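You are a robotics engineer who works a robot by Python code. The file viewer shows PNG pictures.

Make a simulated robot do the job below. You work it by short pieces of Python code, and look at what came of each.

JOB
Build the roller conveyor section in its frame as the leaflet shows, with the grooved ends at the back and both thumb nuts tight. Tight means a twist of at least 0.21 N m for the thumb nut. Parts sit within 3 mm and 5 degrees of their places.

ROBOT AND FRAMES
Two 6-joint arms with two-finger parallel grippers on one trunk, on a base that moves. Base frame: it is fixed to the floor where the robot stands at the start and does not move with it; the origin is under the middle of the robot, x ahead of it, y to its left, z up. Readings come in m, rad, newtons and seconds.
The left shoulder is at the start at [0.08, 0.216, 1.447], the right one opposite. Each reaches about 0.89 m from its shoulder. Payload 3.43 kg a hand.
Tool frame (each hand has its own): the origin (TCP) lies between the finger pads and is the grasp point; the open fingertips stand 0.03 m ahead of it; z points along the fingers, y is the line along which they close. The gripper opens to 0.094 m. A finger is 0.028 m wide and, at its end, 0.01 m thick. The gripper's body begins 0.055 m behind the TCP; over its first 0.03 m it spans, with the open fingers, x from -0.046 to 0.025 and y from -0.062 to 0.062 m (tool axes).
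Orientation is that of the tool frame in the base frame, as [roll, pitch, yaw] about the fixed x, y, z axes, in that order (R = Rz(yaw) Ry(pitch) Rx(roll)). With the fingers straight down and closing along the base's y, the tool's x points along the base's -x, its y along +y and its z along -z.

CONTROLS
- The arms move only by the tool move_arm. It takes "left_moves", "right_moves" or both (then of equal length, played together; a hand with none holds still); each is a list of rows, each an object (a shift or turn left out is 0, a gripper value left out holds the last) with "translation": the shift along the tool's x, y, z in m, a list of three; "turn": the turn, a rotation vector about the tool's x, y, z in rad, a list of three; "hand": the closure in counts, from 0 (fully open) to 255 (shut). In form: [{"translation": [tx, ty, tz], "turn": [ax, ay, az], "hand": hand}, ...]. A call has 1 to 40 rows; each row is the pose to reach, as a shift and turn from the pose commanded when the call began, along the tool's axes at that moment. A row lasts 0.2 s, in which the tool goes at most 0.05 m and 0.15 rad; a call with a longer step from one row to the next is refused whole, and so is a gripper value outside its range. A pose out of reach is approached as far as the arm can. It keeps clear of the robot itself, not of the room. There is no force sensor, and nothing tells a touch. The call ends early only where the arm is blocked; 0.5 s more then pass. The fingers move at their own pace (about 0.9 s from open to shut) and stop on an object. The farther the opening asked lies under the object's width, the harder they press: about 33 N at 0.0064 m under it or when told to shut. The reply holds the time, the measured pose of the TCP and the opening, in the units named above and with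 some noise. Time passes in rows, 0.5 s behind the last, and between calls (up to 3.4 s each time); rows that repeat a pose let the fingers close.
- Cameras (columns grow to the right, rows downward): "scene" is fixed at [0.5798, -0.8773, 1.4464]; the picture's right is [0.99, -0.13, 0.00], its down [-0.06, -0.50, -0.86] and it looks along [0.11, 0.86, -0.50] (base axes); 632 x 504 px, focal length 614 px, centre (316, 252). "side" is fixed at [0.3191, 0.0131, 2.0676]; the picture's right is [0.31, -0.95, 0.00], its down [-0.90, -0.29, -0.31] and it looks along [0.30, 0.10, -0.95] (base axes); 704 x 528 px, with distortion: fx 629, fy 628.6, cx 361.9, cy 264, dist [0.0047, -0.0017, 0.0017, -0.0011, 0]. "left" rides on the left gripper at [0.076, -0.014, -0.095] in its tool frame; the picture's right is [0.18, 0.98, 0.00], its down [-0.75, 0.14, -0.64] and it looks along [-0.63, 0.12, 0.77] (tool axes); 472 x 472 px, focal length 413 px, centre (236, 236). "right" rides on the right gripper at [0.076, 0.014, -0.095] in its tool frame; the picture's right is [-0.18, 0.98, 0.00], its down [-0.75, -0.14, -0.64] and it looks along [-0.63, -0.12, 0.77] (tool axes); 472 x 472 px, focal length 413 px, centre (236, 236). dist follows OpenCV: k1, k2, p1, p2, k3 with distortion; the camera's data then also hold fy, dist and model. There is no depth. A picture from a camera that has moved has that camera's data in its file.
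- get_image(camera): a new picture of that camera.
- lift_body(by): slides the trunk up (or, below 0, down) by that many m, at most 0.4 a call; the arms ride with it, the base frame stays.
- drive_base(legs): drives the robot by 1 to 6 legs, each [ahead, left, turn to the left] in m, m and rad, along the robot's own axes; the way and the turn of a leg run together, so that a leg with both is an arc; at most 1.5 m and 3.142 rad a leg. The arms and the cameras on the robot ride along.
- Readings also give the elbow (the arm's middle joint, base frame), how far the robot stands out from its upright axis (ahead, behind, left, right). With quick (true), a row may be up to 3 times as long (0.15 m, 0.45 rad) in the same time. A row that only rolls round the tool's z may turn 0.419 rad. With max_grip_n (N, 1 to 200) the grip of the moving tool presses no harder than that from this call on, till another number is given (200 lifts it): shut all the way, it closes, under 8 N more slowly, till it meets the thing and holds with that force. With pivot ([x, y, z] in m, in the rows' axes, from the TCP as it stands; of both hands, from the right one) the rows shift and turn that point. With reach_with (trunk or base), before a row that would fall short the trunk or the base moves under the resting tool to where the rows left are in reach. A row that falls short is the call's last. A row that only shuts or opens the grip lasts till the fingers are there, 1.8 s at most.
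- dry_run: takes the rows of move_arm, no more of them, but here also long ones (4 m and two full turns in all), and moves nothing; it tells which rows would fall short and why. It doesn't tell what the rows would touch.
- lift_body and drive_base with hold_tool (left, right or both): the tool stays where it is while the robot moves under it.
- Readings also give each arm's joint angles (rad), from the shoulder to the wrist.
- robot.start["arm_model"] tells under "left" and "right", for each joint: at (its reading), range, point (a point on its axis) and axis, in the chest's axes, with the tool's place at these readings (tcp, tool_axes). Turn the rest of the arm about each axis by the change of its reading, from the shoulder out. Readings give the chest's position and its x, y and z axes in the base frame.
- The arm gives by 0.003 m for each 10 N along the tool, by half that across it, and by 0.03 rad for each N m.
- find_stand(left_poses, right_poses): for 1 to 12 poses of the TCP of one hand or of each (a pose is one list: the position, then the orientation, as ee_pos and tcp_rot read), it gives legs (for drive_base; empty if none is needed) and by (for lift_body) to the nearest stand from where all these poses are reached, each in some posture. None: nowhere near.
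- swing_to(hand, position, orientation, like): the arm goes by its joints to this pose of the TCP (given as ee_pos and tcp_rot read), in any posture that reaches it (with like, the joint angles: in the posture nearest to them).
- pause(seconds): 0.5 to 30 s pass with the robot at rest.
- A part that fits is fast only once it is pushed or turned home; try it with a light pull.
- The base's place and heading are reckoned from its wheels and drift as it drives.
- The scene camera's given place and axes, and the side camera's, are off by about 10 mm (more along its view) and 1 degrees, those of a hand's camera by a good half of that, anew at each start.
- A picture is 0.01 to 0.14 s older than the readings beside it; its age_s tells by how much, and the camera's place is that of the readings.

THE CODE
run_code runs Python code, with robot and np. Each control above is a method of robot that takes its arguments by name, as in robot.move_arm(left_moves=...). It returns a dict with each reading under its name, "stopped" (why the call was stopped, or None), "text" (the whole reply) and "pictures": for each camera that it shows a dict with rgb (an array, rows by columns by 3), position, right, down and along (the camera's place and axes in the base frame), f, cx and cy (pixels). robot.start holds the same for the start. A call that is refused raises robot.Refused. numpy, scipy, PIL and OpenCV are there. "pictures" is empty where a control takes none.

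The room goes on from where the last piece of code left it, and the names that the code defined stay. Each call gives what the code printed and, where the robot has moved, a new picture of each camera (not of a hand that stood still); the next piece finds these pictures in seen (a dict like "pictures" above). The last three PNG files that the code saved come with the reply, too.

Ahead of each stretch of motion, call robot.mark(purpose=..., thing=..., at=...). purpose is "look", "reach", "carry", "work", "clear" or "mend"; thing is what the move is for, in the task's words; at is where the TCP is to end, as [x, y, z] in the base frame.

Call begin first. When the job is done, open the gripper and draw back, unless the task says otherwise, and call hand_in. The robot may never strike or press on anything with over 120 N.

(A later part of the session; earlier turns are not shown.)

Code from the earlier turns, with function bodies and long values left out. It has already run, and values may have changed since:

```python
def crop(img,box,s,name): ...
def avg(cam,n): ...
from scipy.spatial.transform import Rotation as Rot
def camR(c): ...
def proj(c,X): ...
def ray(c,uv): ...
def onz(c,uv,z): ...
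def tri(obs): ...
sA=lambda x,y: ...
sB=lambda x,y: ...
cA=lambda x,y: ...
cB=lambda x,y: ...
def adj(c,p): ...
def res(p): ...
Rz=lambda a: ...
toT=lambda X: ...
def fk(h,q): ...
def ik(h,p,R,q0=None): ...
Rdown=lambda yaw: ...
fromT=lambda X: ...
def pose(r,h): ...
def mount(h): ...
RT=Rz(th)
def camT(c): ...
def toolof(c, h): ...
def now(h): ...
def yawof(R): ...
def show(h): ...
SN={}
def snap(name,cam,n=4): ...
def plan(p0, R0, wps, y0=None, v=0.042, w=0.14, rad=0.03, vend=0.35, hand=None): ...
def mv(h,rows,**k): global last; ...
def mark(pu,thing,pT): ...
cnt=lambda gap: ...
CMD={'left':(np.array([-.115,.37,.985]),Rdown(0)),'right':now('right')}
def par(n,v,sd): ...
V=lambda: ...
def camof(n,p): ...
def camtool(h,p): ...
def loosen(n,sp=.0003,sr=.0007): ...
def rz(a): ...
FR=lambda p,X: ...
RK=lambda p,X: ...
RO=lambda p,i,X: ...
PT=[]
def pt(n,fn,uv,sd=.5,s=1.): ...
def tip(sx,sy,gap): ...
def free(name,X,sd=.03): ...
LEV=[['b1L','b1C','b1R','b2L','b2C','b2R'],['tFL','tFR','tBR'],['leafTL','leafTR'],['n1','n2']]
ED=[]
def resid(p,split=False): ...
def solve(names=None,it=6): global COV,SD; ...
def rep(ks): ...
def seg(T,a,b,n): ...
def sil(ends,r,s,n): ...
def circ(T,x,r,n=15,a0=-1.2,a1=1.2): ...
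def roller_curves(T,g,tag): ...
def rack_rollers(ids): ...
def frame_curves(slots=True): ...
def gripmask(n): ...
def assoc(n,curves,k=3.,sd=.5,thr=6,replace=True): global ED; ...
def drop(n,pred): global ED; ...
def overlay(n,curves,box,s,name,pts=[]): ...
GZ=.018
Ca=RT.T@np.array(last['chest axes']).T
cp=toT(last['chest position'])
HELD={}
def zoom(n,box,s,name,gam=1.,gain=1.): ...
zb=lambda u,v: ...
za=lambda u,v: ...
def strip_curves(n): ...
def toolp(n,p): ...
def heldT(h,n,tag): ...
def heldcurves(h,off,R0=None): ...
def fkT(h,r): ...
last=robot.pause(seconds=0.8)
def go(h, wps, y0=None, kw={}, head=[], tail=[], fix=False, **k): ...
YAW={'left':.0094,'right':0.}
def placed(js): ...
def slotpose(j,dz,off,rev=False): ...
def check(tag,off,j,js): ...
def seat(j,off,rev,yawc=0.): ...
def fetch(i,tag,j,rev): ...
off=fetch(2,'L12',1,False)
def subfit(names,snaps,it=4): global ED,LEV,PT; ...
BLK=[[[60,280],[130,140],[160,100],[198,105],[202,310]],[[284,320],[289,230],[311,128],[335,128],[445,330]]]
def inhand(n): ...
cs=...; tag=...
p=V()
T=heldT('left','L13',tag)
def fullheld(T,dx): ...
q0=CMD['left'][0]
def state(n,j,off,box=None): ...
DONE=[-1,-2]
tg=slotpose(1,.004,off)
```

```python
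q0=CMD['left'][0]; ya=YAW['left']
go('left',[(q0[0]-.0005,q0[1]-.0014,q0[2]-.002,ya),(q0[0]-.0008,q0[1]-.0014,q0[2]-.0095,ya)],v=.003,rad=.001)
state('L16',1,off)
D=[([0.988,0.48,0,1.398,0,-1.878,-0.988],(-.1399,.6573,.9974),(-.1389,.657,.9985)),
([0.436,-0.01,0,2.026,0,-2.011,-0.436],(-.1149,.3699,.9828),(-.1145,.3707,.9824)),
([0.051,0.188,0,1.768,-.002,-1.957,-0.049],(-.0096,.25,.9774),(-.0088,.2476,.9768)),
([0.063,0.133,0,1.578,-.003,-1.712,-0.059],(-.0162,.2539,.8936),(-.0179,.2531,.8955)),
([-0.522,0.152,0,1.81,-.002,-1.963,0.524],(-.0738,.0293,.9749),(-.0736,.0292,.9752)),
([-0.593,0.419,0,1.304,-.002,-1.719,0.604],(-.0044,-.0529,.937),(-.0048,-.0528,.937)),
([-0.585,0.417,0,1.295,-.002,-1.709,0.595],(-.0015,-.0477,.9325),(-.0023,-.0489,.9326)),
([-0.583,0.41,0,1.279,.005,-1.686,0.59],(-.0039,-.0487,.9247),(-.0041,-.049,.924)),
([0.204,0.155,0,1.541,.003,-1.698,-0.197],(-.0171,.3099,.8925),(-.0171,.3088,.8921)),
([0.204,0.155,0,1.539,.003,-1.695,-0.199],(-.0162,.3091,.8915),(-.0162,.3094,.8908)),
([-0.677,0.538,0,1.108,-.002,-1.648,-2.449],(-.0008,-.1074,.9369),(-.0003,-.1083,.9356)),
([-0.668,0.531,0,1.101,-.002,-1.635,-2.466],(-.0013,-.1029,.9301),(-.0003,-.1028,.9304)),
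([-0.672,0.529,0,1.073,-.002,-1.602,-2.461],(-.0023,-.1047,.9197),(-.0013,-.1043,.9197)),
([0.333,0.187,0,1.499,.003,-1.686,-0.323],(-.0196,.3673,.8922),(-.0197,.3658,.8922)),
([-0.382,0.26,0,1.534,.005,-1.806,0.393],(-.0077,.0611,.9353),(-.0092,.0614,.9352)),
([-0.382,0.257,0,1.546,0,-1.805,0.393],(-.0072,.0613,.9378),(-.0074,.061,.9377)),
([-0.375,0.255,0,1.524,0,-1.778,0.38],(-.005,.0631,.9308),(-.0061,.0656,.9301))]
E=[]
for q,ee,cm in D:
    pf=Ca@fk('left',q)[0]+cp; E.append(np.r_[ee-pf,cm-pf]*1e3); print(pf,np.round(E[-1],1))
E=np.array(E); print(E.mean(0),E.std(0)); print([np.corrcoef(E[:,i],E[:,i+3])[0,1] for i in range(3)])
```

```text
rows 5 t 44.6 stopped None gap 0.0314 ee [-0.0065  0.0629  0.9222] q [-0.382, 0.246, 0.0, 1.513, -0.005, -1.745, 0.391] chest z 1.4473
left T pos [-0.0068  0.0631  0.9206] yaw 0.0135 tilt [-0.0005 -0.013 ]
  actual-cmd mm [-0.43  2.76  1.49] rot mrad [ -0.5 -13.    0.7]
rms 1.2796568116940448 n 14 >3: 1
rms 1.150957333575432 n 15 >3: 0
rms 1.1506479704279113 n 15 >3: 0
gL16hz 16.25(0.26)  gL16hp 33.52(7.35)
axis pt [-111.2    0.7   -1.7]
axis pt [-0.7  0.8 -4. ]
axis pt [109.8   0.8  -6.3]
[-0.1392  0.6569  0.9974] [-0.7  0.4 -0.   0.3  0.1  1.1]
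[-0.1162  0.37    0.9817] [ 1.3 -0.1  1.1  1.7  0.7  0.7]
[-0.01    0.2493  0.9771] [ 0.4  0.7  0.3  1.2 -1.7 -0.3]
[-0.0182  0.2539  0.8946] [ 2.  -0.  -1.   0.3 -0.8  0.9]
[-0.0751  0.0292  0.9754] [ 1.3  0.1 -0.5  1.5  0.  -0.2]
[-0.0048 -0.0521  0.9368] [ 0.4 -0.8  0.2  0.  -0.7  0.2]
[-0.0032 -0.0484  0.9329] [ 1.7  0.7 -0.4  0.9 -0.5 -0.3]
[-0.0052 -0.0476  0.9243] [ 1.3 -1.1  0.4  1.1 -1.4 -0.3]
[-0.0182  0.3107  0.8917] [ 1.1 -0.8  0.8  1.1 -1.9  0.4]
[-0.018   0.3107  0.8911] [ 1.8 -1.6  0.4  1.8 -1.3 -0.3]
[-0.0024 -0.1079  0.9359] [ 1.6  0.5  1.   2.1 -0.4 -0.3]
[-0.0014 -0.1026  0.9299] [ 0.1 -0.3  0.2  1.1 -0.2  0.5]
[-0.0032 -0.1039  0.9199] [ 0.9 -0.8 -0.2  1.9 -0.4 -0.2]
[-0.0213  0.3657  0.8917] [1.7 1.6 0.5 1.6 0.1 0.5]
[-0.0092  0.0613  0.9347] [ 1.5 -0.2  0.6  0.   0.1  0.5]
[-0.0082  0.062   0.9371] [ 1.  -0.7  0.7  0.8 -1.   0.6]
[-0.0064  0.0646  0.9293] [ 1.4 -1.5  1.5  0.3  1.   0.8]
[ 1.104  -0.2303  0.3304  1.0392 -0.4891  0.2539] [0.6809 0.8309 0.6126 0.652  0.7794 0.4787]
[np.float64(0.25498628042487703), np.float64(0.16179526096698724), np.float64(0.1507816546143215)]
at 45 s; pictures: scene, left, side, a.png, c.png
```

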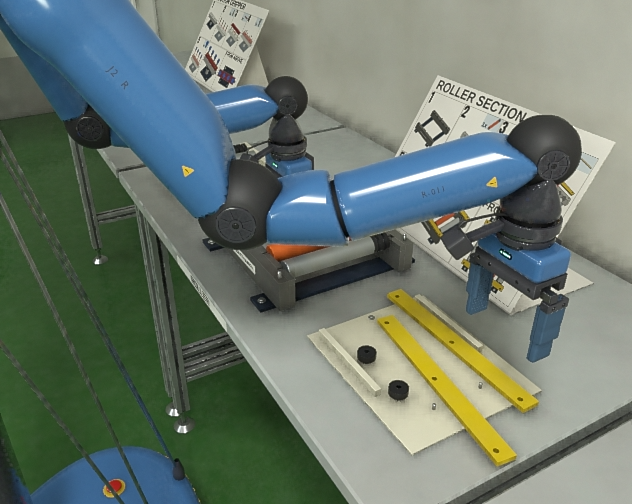

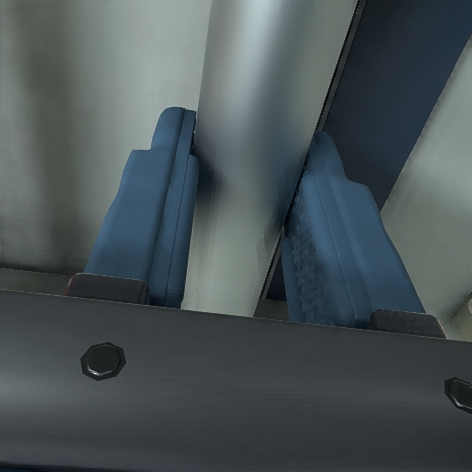

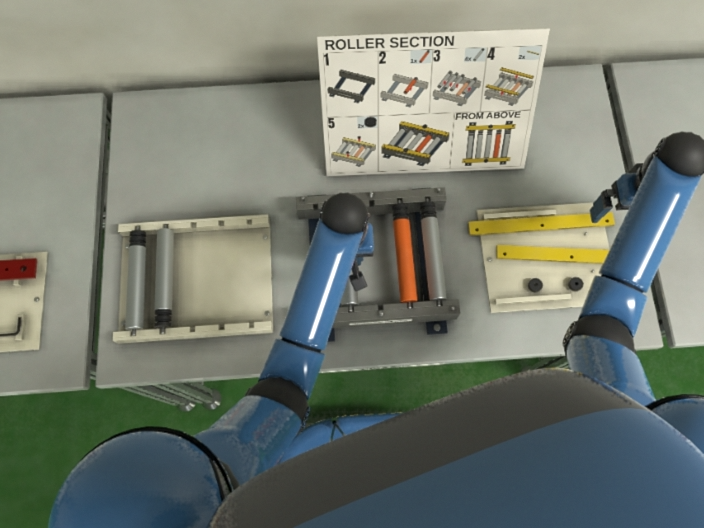

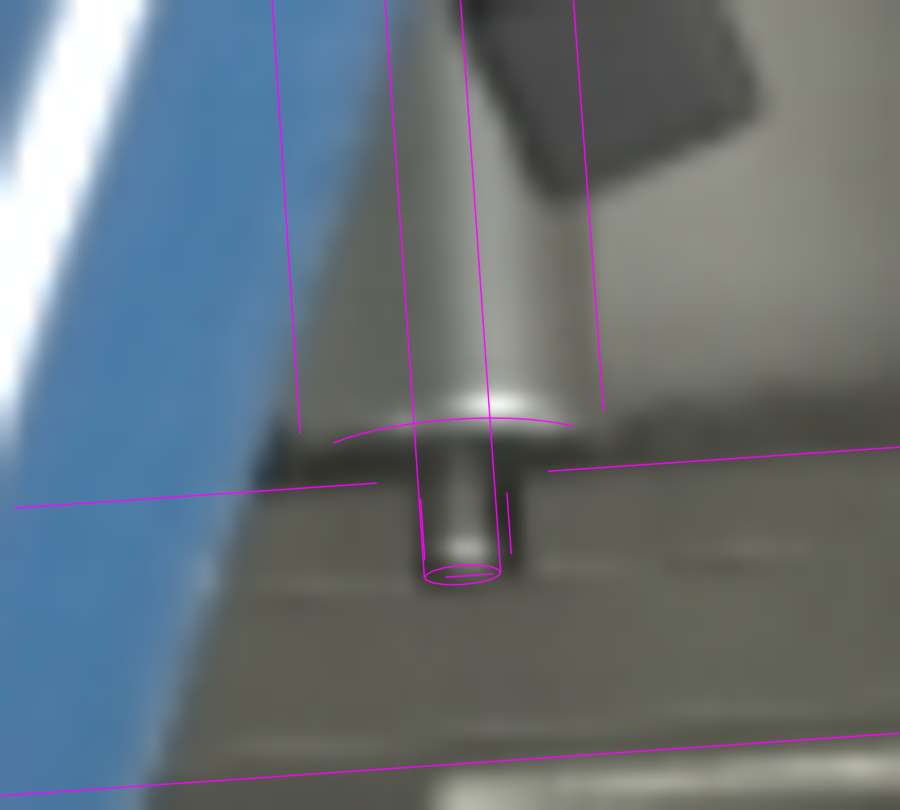

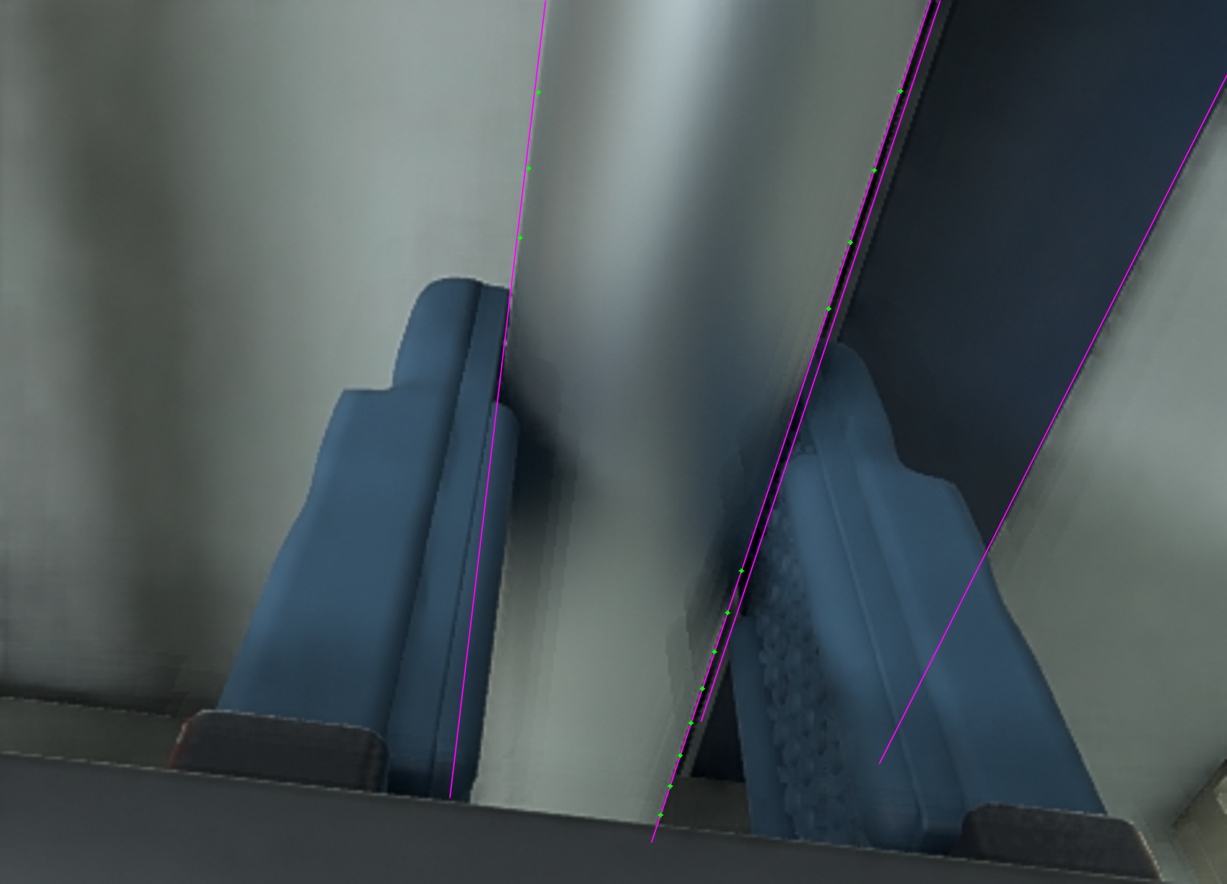

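```python
BIAS={'left':[np.r_[.00107,-.00036,.0001,0,0,.001]]*30,'right':[]}
def est(h,learn=False):
    pf,Rf=fk(h,last[h+'_joint angles']); pf=Ca@pf+[cp[0],cp[1],last['chest position'][2]]; Rf=Ca@Rf
    pc,Rc=now(h); pe,Re=pose(last,h); pe=toT(pe); Re=RT.T@Re
    ds=[np.r_[a-pf,Rot.from_matrix(B@Rf.T).as_rotvec()] for a,B in ((pc,Rc),(pe,Re))]
    if learn or not BIAS[h]: BIAS[h]+=ds
    b=.7*np.mean(BIAS[h][-30:],0)+.3*np.mean(ds,0)
    return pf+b[:3],Rot.from_rotvec(b[3:]).as_matrix()@Rf
def show(h,learn=True):
    p,R=est(h,learn); y=yawof(R); print(h,'T pos',p,'yaw %.4f'%y,'tilt',Rot.from_matrix(R@Rdown(y).T).as_rotvec()[:2]); return p,R
def snap(name,cam,n=4):
    d,_=avg(cam,n); d=camT(d); d['cam']=cam
    if cam in('left','right'):
        pa,Ra=est(cam); t,M=mount(cam); d['position']=pa+Ra@t; d['right'],d['down'],d['along']=M@Ra.T
    SN[name]=d; return d
def heldcurves(h,off,g=1):
    pa,Ra=est(h); return fullheld(lambda p,X:(np.array(X,float)*[-1,1,-1]+off)@Ra.T+pa,0)
CMD['left']=(CMD['left'][0]+[.0003,.0018,.0006],CMD['left'][1])
def fetch(i,tag,j,rev):
    q0=CMD['left'][0]; y0=YAW['left']
    mark('clear','grey roller',(q0[0],q0[1],.965)); mv('left',[{'hand':cnt(.048)}])
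    p=V(); c=RO(p,i,[0,0,0]); ya=p['ka']; c[1]-=p[f'r{i}y']*.7
    mark('reach','grey roller',(c[0],c[1],c[2]+GZ))
    go('left',[(q0[0],q0[1],.968,y0),(c[0],c[1],.968,ya),(c[0],c[1],c[2]+GZ,ya)],rad=.025,v=.042,w=.145,vend=.25,tail=[255])
    snap(tag,'left',2); p3,R3=toolof(SN[tag],'left'); off=R3.T@(c-p3); print('off',off); off[1]=0; HELD['left']=off
    if not .029<last['left_finger_gap']<.033: print('BAD GRIP'); return
    tg=slotpose(j,.020,off,rev); q0=CMD['left'][0]
    mark('carry',f'grey roller to slot {3-j}',slotpose(j,-.0045,off,rev))
    go('left',[(q0[0],q0[1],.974,ya),(tg[0],tg[1],.974,tg[3]),tg],rad=.025,w=.145,v=.04,vend=.15); print('target',tg)
    return off
off=fetch(0,'L17',2,False); DONE=[-1,-2,1]
state('L18',2,off)
```

```text
rows 1 t 45.4 stopped None gap 0.0479 ee [-0.0059  0.0642  0.9198] q [-0.379, 0.251, 0.0, 1.501, 0.002, -1.747, 0.389] chest z 1.4473
rows 16 t 49.8 stopped None gap 0.0313 ee [-0.0176  0.4775  0.8936] q [0.555, 0.337, 0.0, 1.295, 0.0, -1.632, -0.543] chest z 1.4468
left T pos [-0.0179  0.4774  0.8943] yaw 0.0139 tilt [-0.0002 -0.0002]
  actual-cmd mm [ 0.25 -0.63  0.97] rot mrad [-0.2 -0.2  2.6]
off [0.0002 0.0006 0.019 ]
rows 14 t 53.1 stopped None gap 0.0313 ee [-0.003   0.1194  0.9468] q [-0.255, 0.22, 0.0, 1.628, 0.003, -1.847, 0.265] chest z 1.4475
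left T pos [-0.0032  0.1186  0.9479] yaw 0.0120 tilt [-0.0034 -0.0002]
  actual-cmd mm [0.5  0.22 0.67] rot mrad [-3.4 -0.2 -0.8]
target [-0.0038  0.1184  0.9473  0.0128]
rms 2.3279662657965803 n 14 >3: 1
rms 0.6373710624608682 n 14 >3: 0
rms 0.6371306463864961 n 14 >3: 0
gL18hz 18.65(0.28)  gL18hp 7.83(7.48)
axis pt [-110.     0.2   21.8]
axis pt [ 0.5  0.1 21. ]
axis pt [111.    0.   20.2]
at 53 s; pictures: scene, left, side, a.png, c.png
```

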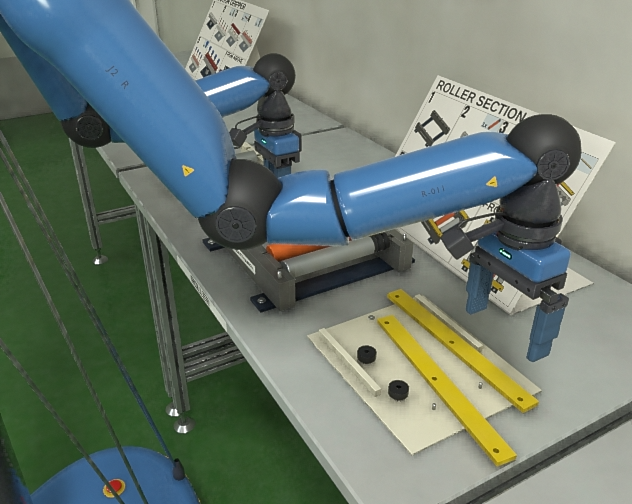

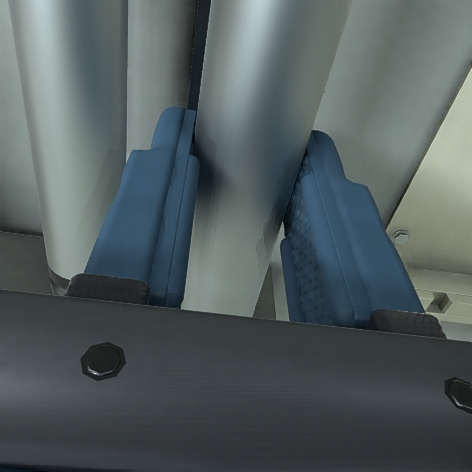

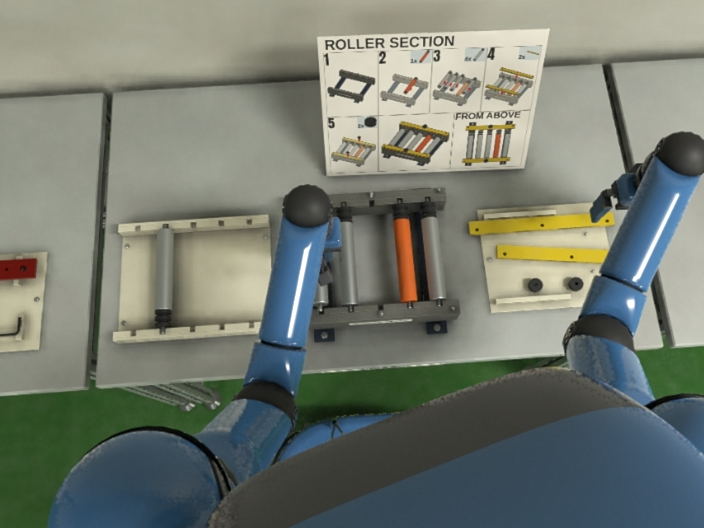

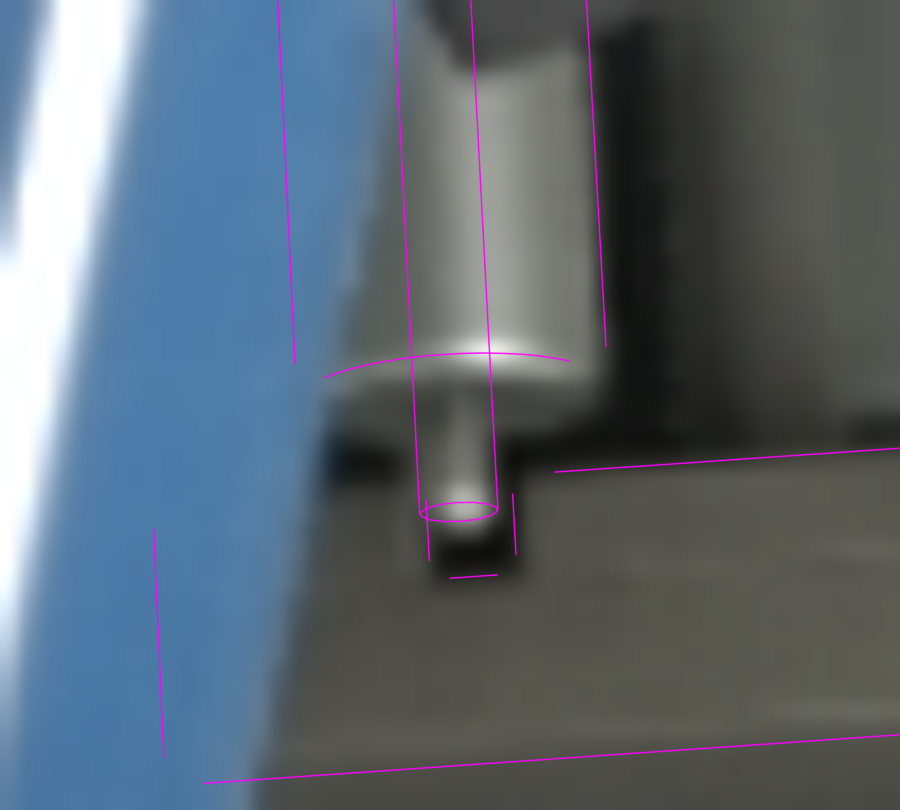

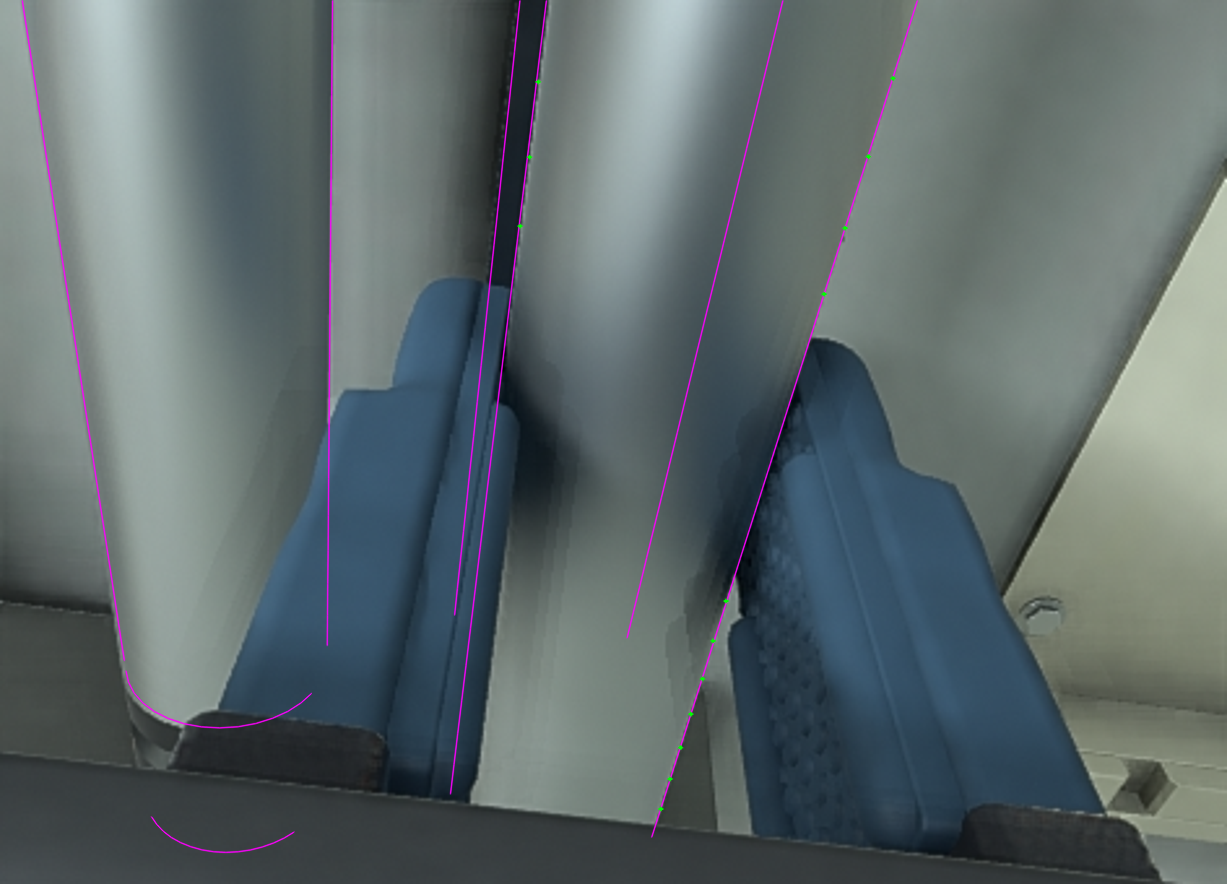

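```python
tg=slotpose(2,-.0050,off); tg[0]-=.0002; tg[1]-=.0008
go('left',[tg+[0,0,.018,0],tg],v=.005,rad=.001)
state('L19',2,off)
```

```text
rows 7 t 55.2 stopped None gap 0.0313 ee [-0.0056  0.1188  0.9246] q [-0.257, 0.209, 0.0, 1.569, 0.003, -1.778, 0.267] chest z 1.4475
left T pos [-0.0048  0.118   0.9248] yaw 0.0122 tilt [-0.0035  0.0008]
  actual-cmd mm [-0.8   0.43  2.53] rot mrad [-3.5  0.8 -0.5]
rms 3.2925507679551647 n 13 >3: 2
rms 0.6447883069380795 n 13 >3: 0
rms 0.632671782079808 n 14 >3: 0
gL19hz 18.53(0.28)  gL19hp 12.26(7.44)
axis pt [-111.5   -0.4   -0.6]
axis pt [-1.  -0.4 -2. ]
axis pt [109.5  -0.5  -3.5]
at 55 s; pictures: scene, left, side, a.png, c.png
```

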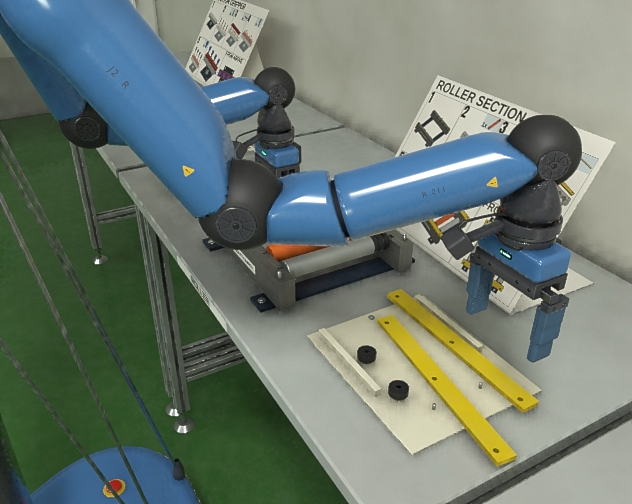

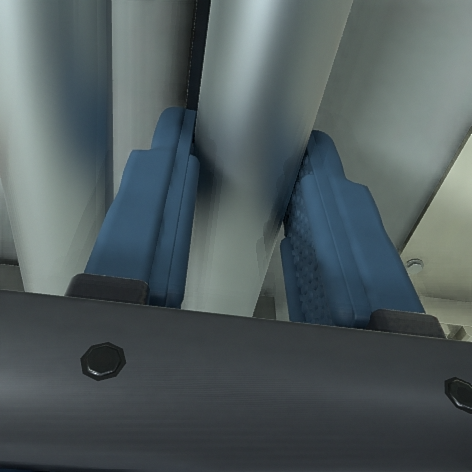

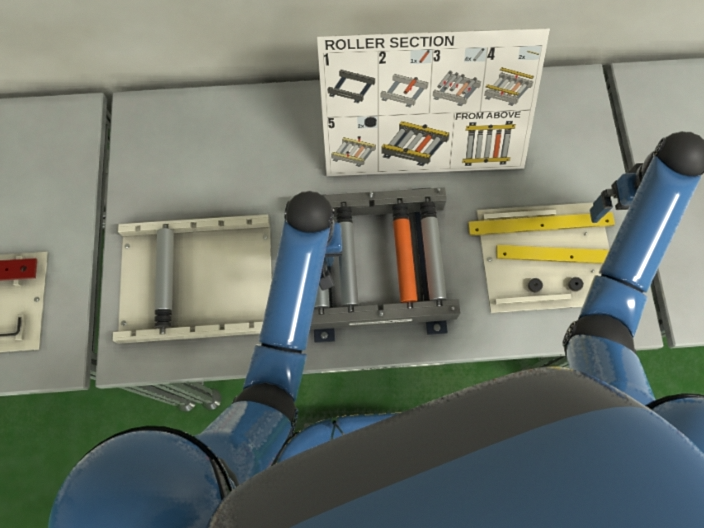

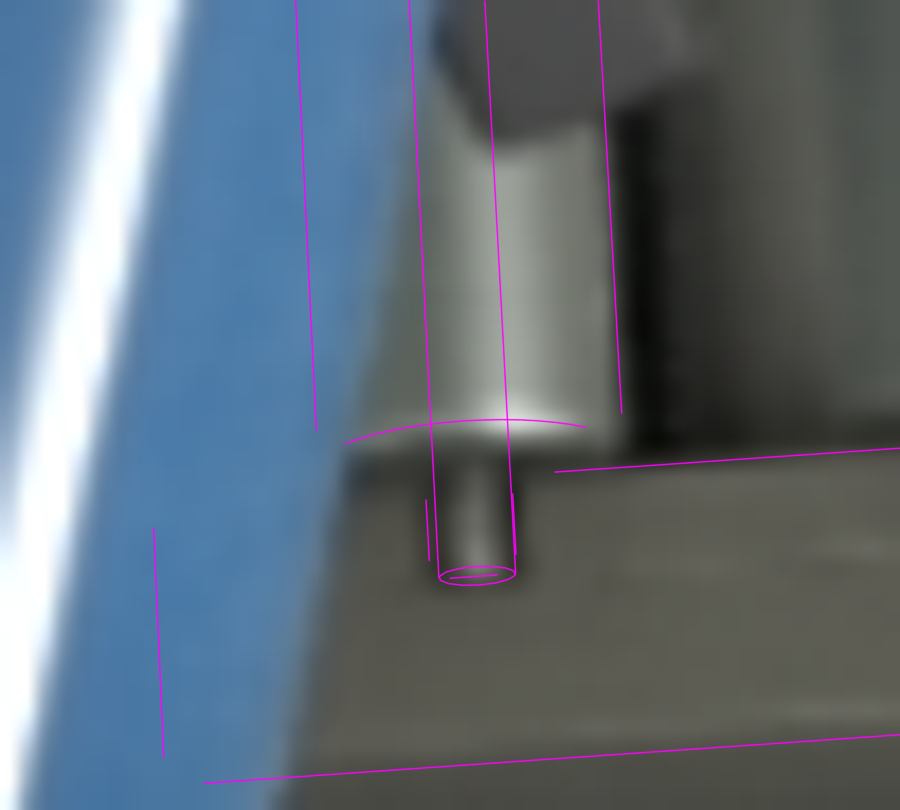

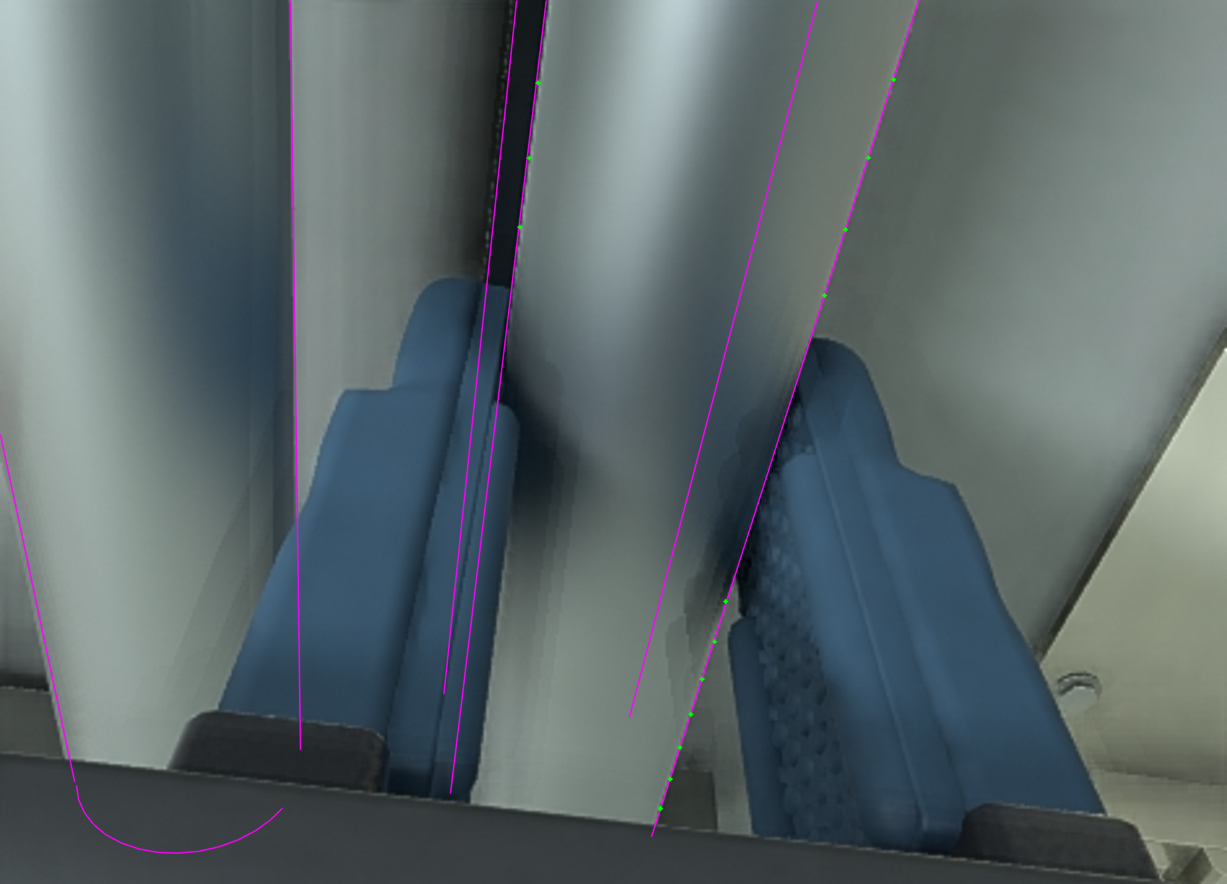

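```python
CMD['left']=(CMD['left'][0]+[0,0,.0008],CMD['left'][1])
off=fetch(1,'L20',0,True); DONE=[-1,-2,1,2]
state('L21',0,off)
```

```text
rows 1 t 56.0 stopped None gap 0.0483 ee [-0.0044  0.1178  0.9241] q [-0.258, 0.209, 0.0, 1.567, 0.003, -1.777, 0.269] chest z 1.4463
rows 13 t 59.9 stopped None gap 0.0312 ee [-0.019   0.4238  0.8929] q [0.454, 0.26, 0.0, 1.4, 0.002, -1.663, -0.443] chest z 1.4462
left T pos [-0.0184  0.4238  0.892 ] yaw 0.0128 tilt [-0.0031  0.0019]
  actual-cmd mm [-0.57  1.28 -1.26] rot mrad [-3.1  2.   1.5]
off [-0.0006 -0.0012  0.0167]
rows 26 t 65.4 stopped None gap 0.0312 ee [0.0001 0.0072 0.944 ] q [-0.487, 0.34, 0.0, 1.445, -0.003, -1.789, -2.646] chest z 1.4462
left T pos [-0.0011  0.007   0.9435] yaw -3.1295 tilt [0.0041 0.002 ]
  actual-cmd mm [ 0.85  0.57 -1.58] rot mrad [ 4.1  2.  -0.6]
target [-0.002   0.0064  0.945  -3.1288]
rms 1.5106223032213444 n 15 >3: 1
rms 0.8172114631020464 n 14 >3: 0
rms 0.7909761410300514 n 15 >3: 0
gL21hz 16.50(0.27)  gL21hp -2.69(8.17)
axis pt [111.3   0.6  18.2]
axis pt [ 0.8  0.6 18.7]
axis pt [-109.7    0.7   19.2]
at 65 s; pictures: scene, left, side, a.png, c.png
```

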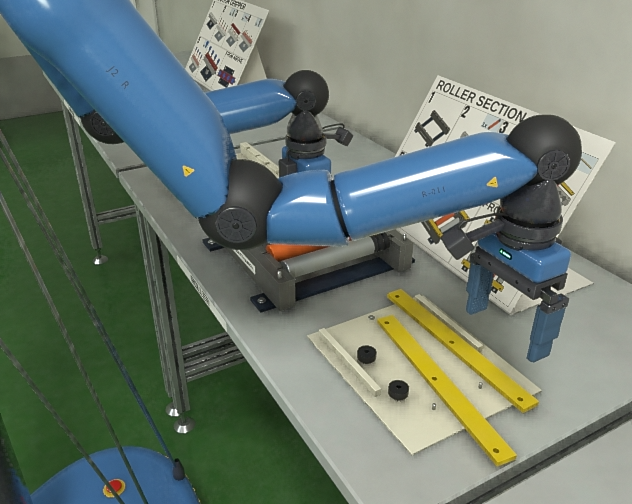

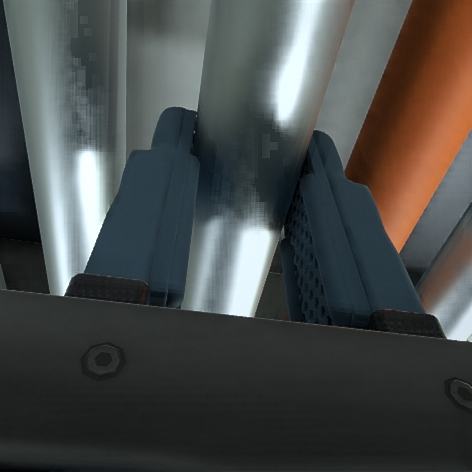

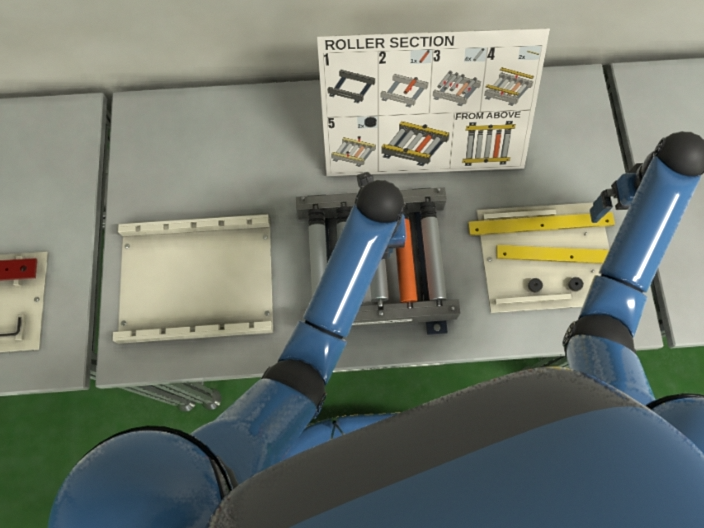

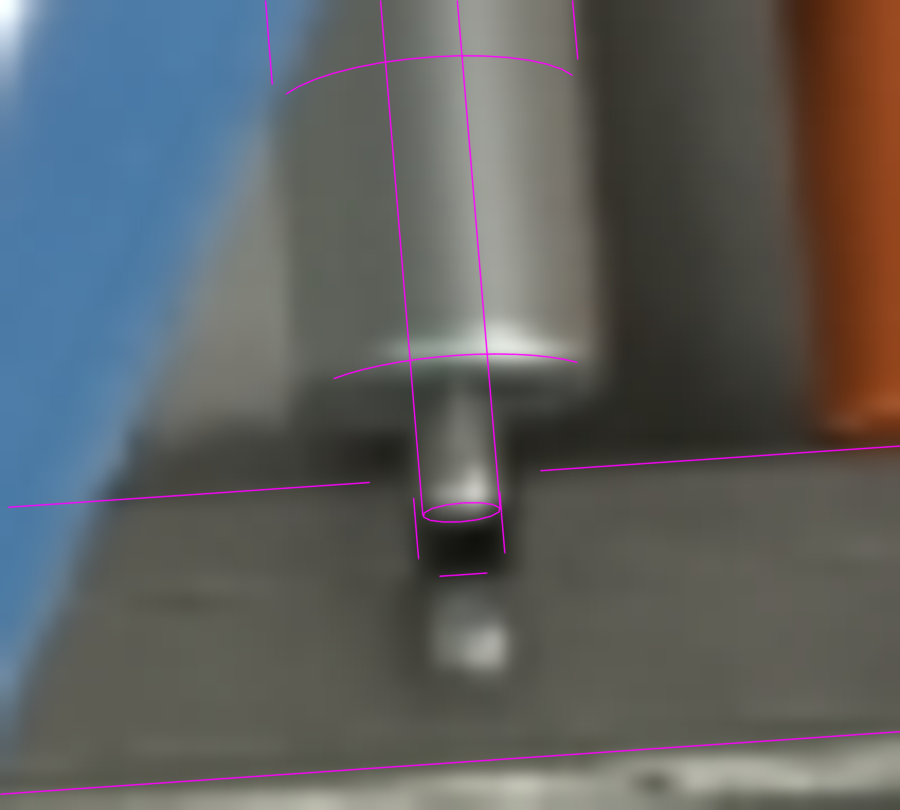

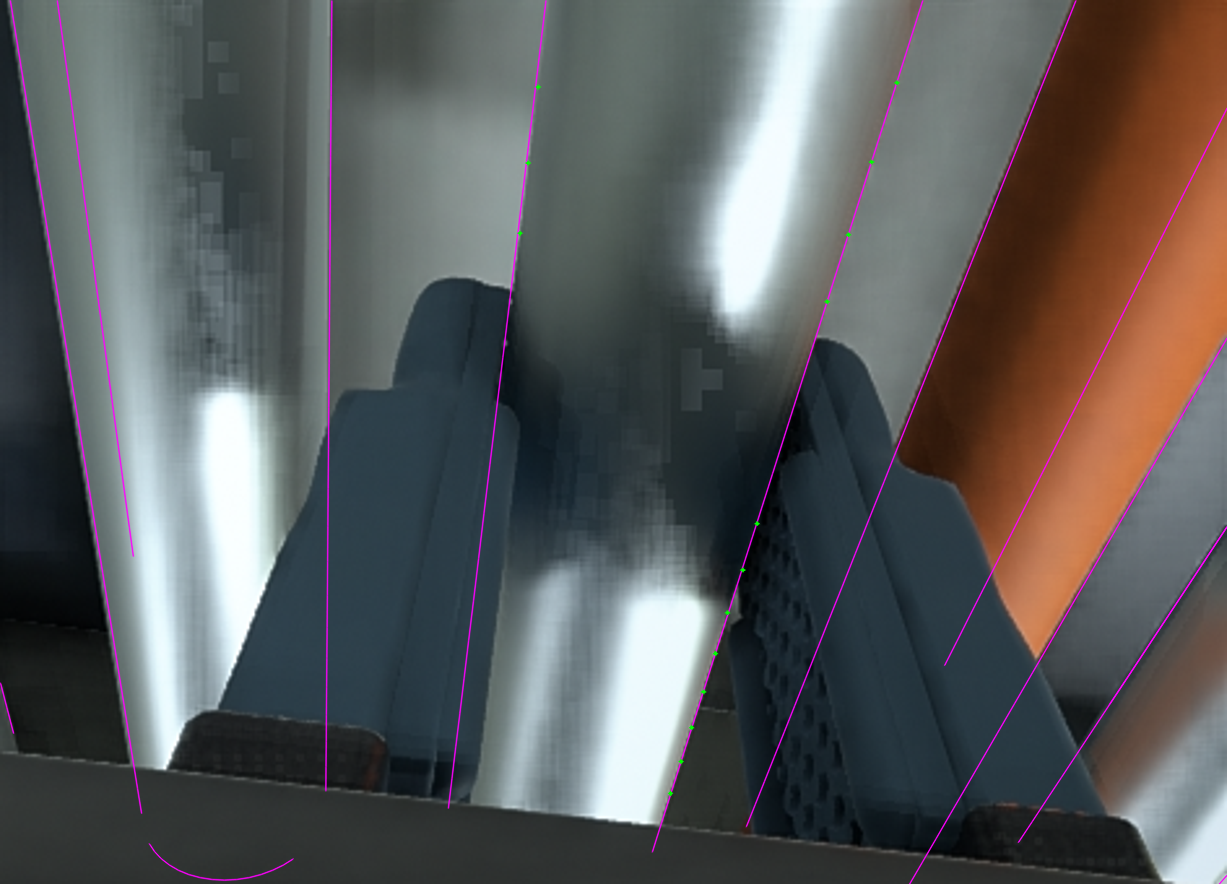

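```python
tg=slotpose(0,-.0045,off,True); tg[0]-=.0009; tg[1]-=.0009
go('left',[tg+[0,0,.018,0],tg],v=.005,rad=.001)
state('L22',0,off)
```

```text
rows 7 t 67.1 stopped None gap 0.0312 ee [-0.0015  0.0058  0.9209] q [-0.489, 0.333, 0.0, 1.384, -0.003, -1.719, -2.642] chest z 1.4462
left T pos [-0.0019  0.0063  0.9206] yaw -3.1281 tilt [ 0.0039 -0.    ]
  actual-cmd mm [0.98 0.74 0.08] rot mrad [ 3.9 -0.   0.7]
rms 1.6158623661829437 n 14 >3: 1
rms 0.8390176527682531 n 13 >3: 0
rms 0.8379787780006915 n 14 >3: 0
gL22hz 16.51(0.28)  gL22hp -9.24(8.18)
axis pt [110.6  -0.   -5.2]
axis pt [ 0.1 -0.1 -4.2]
axis pt [-110.4   -0.2   -3.2]
at 67 s; pictures: scene, left, side, a.png, c.png
```

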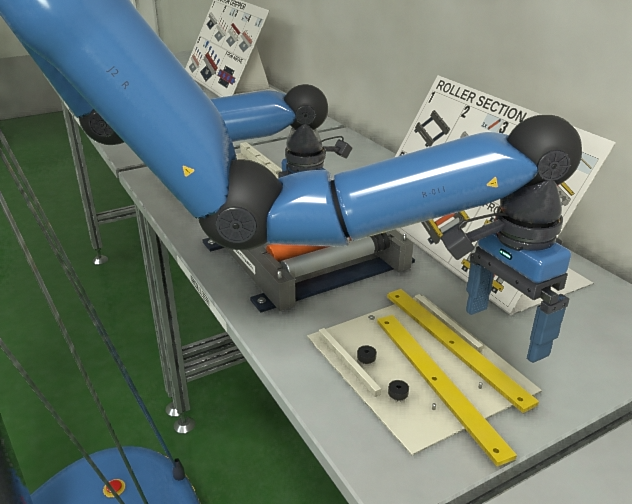

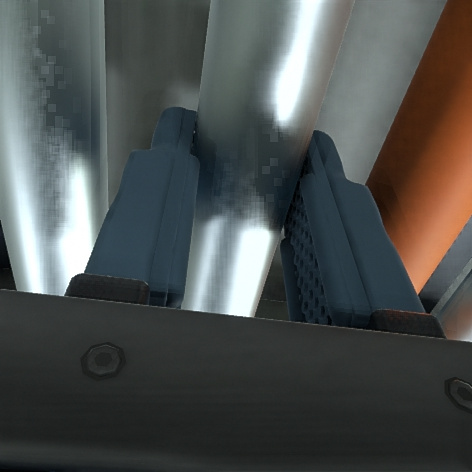

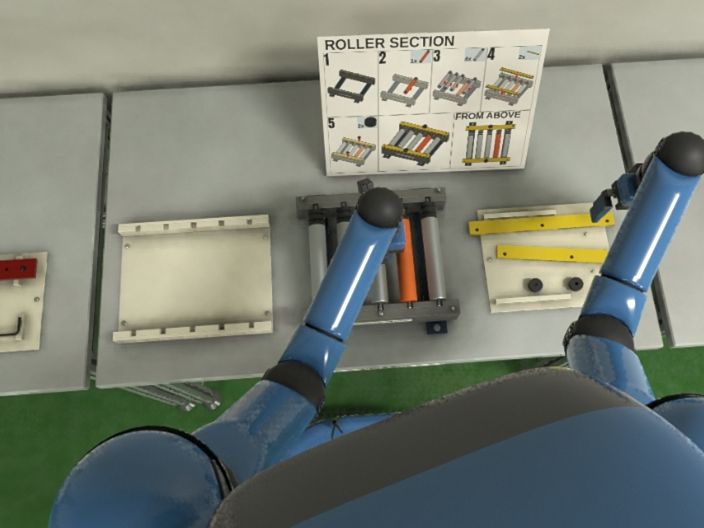

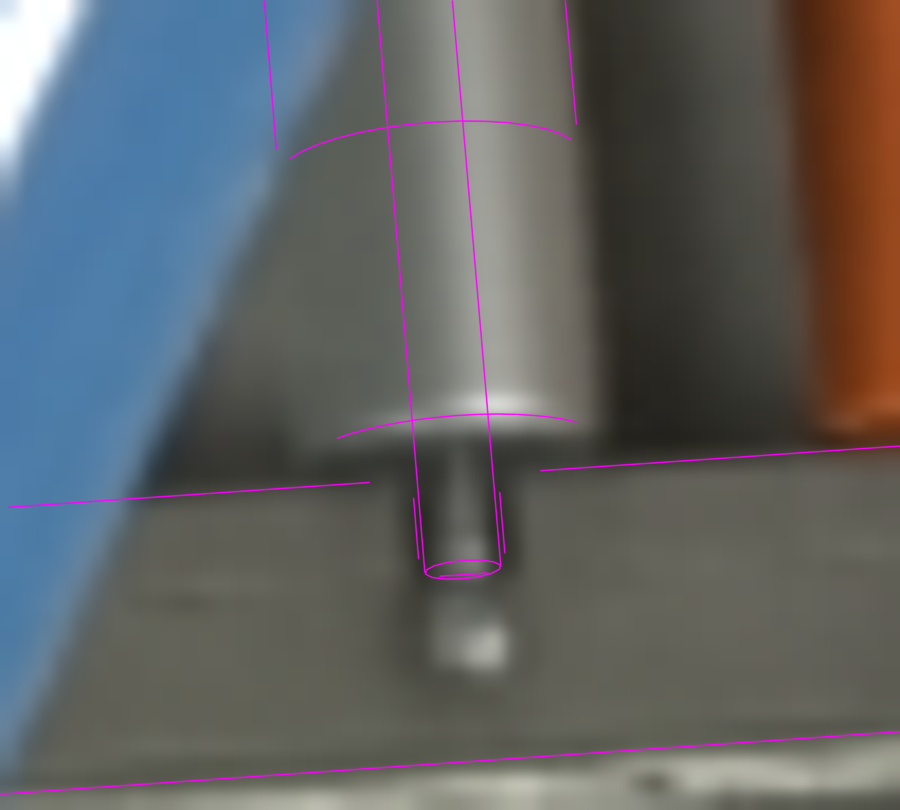

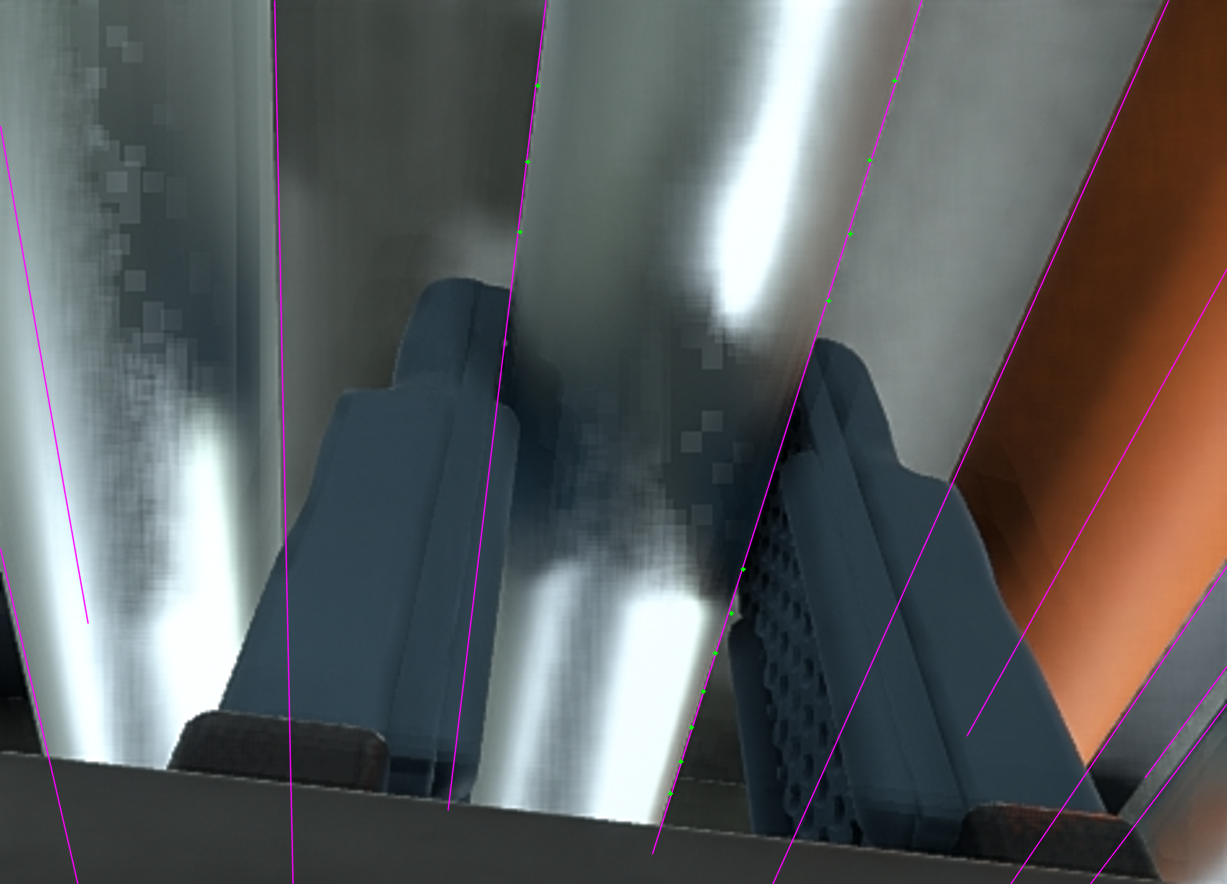

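```python
p=V(); cS=camof('S0',p); cC=camof('C0',p)
for k in ['b1L','b1C','b1R','b2L','b2C','b2R','n1','n2','tFL','tFR','tBR','tscr']: print(k,np.array(free(k,0)(p)))
for k,(a,b) in {'pinF':(sB(960,601),cB(765,712)),'pinB':(sB(909,341),cB(1020,595)),'railB end front':(sB(712,203),cB(1008,398)),'railB end back':(sB(707,175),cB(1032,391)),'railF end front':(sB(815,795),cB(442,638)),'railF end back':(sB(810,762),cB(473,626)),
   'b2 RF':(sB(1343,554),cB(1114,1033)),'b2 RB':(sB(1335,465),cB(1219,992)),'b1 RF':(sB(1118,277),cB(1255,735)),'b1 RB':(sB(1106,188),cB(1340,696))}.items():
    X,e=tri([(cS,a),(cC,b)]); print(k,X,np.round(e,4))
ct=camtool('right',p); print(proj(ct,[[.051,0.005,.023],[.028,.005,.023],[0,0,.023]]))
```

```text
b1L [ 0.0535 -0.2057  0.8608]
b1C [ 0.0557 -0.3408  0.8608]
b1R [ 0.0576 -0.4757  0.8608]
b2L [-0.0015 -0.2558  0.8608]
b2C [-0.0157 -0.3901  0.8608]
b2R [-0.0299 -0.5244  0.8608]
n1 [-0.0715 -0.3068  0.8702]
n2 [-0.074  -0.3875  0.8702]
tFL [-0.119  -0.2153  0.8519]
tFR [-0.1151 -0.4752  0.8519]
tBR [ 0.1036 -0.4719  0.8519]
tscr [-0.0089 -0.2254  0.8535]
pinF [-0.0461 -0.4274  0.859 ] [0.0004 0.0004]
pinB [ 0.0338 -0.4262  0.8589] [0.0006 0.0006]
railB end front [ 0.0773 -0.3727  0.8652] [0.0001 0.0001]
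railB end back [ 0.0862 -0.3728  0.8642] [0.0003 0.0003]
railF end front [-0.1022 -0.3744  0.8643] [0.0002 0.0002]
railF end back [-0.0929 -0.3745  0.8641] [0.0001 0.0001]
b2 RF [-0.0399 -0.5389  0.8605] [0.0009 0.0009]
b2 RB [-0.0129 -0.5418  0.8609] [0.0007 0.0007]
b1 RF [ 0.049  -0.49    0.8606] [0.0001 0.0001]
b1 RB [ 0.0763 -0.4909  0.8612] [0.0008 0.0008]
[[227.1569   5.69  ]
 [241.801   92.4016]
 [240.8629 175.7899]]
at 67 s; pictures: none, as the robot has not moved
```

```python
def go2(wl,wr,kl={},kr={},**kw):
    global last
    a=plan(*CMD['left'],wl,y0=YAW['left'],**kl); b=plan(*CMD['right'],wr,y0=YAW['right'],**kr); n=max(len(a),len(b))
    a+= [a[-1]]*(n-len(a)); b+=[b[-1]]*(n-len(b)); last=robot.move_arm(left_moves=a,right_moves=b,**kw); print('rows',n,'t',last['time_s'],last['stopped'],last['left_joint angles'],last['right_joint angles'],last['left_finger_gap'],last['right_finger_gap'])
    for h,w in (('left',wl),('right',wr)):
        CMD[h]=(np.array(w[-1][:3],float),Rdown(w[-1][3])); YAW[h]=w[-1][3]; pa,Ra=show(h); print('  err',np.round((pa-CMD[h][0])*1e3,2),np.round(Rot.from_matrix(Ra@CMD[h][1].T).as_rotvec()*1e3,1))
q0=CMD['left'][0]; mark('clear','grey roller',(-.02,.36,.985)); mv('left',[{'hand':cnt(.048)}])
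pr,Rr=est('right',True); print(pr,yawof(Rr)); CMD['right']=(pr,Rdown(.0005)); YAW['right']=.0005
p=V(); h2=np.array(free('b2C',0)(p)); v=np.array(free('b2L',0)(p))-np.array(free('b2R',0)(p)); a2=np.arctan2(-v[0],v[1]); g2=h2+rz(a2)@[.005,.028,0]; print(g2,a2)
mark('reach','near yellow bar',(g2[0],g2[1],.883))
go2([(q0[0],q0[1],.98,YAW['left']),(-.02,.36,.985,-2.2)],[(g2[0],g2[1],.945,a2-np.pi/2)],kl=dict(rad=.03,hand=[(.45,0)]),kr=dict(w=.145,hand=cnt(.05)))
d=snap('R1','right'); crop(d['rgb'],(0,0,472,340),3.2,'a.png')
S6,_=avg('side',6); SN['S6']=dict(camT(S6),cam='side'); overlay('S6',placed(range(-2,3))+frame_curves(),(285,180,470,350),7,'b.png')
```

```text
rows 1 t 67.8 stopped None gap 0.0483 ee [-0.0019  0.0064  0.921 ] q [-0.489, 0.333, 0.0, 1.382, 0.0, -1.716, -2.644] chest z 1.4475
[ 0.0289 -0.4547  0.9993] 0.001689512850003159
[-0.0078 -0.3628  0.8608] -0.1054361709639337
rows 14 t 71.0 None [0.316, 0.216, 0.0, 1.756, -0.003, -1.972, -2.519] [0.37, 0.248, 0.0, 1.583, 0.002, -1.833, 1.306] 0.0938 0.0494
left T pos [-0.0205  0.3593  0.9861] yaw -2.1993 tilt [0.003  0.0003]
  err [-0.53 -0.73  1.13] [3.  0.3 0.7]
right T pos [-0.0086 -0.3624  0.9449] yaw -1.6737 tilt [0.0025 0.0022]
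  err [-0.78  0.37 -0.13] [2.5 2.2 2.6]
at 71 s; pictures: scene, right, left, side, a.png, b.png
```

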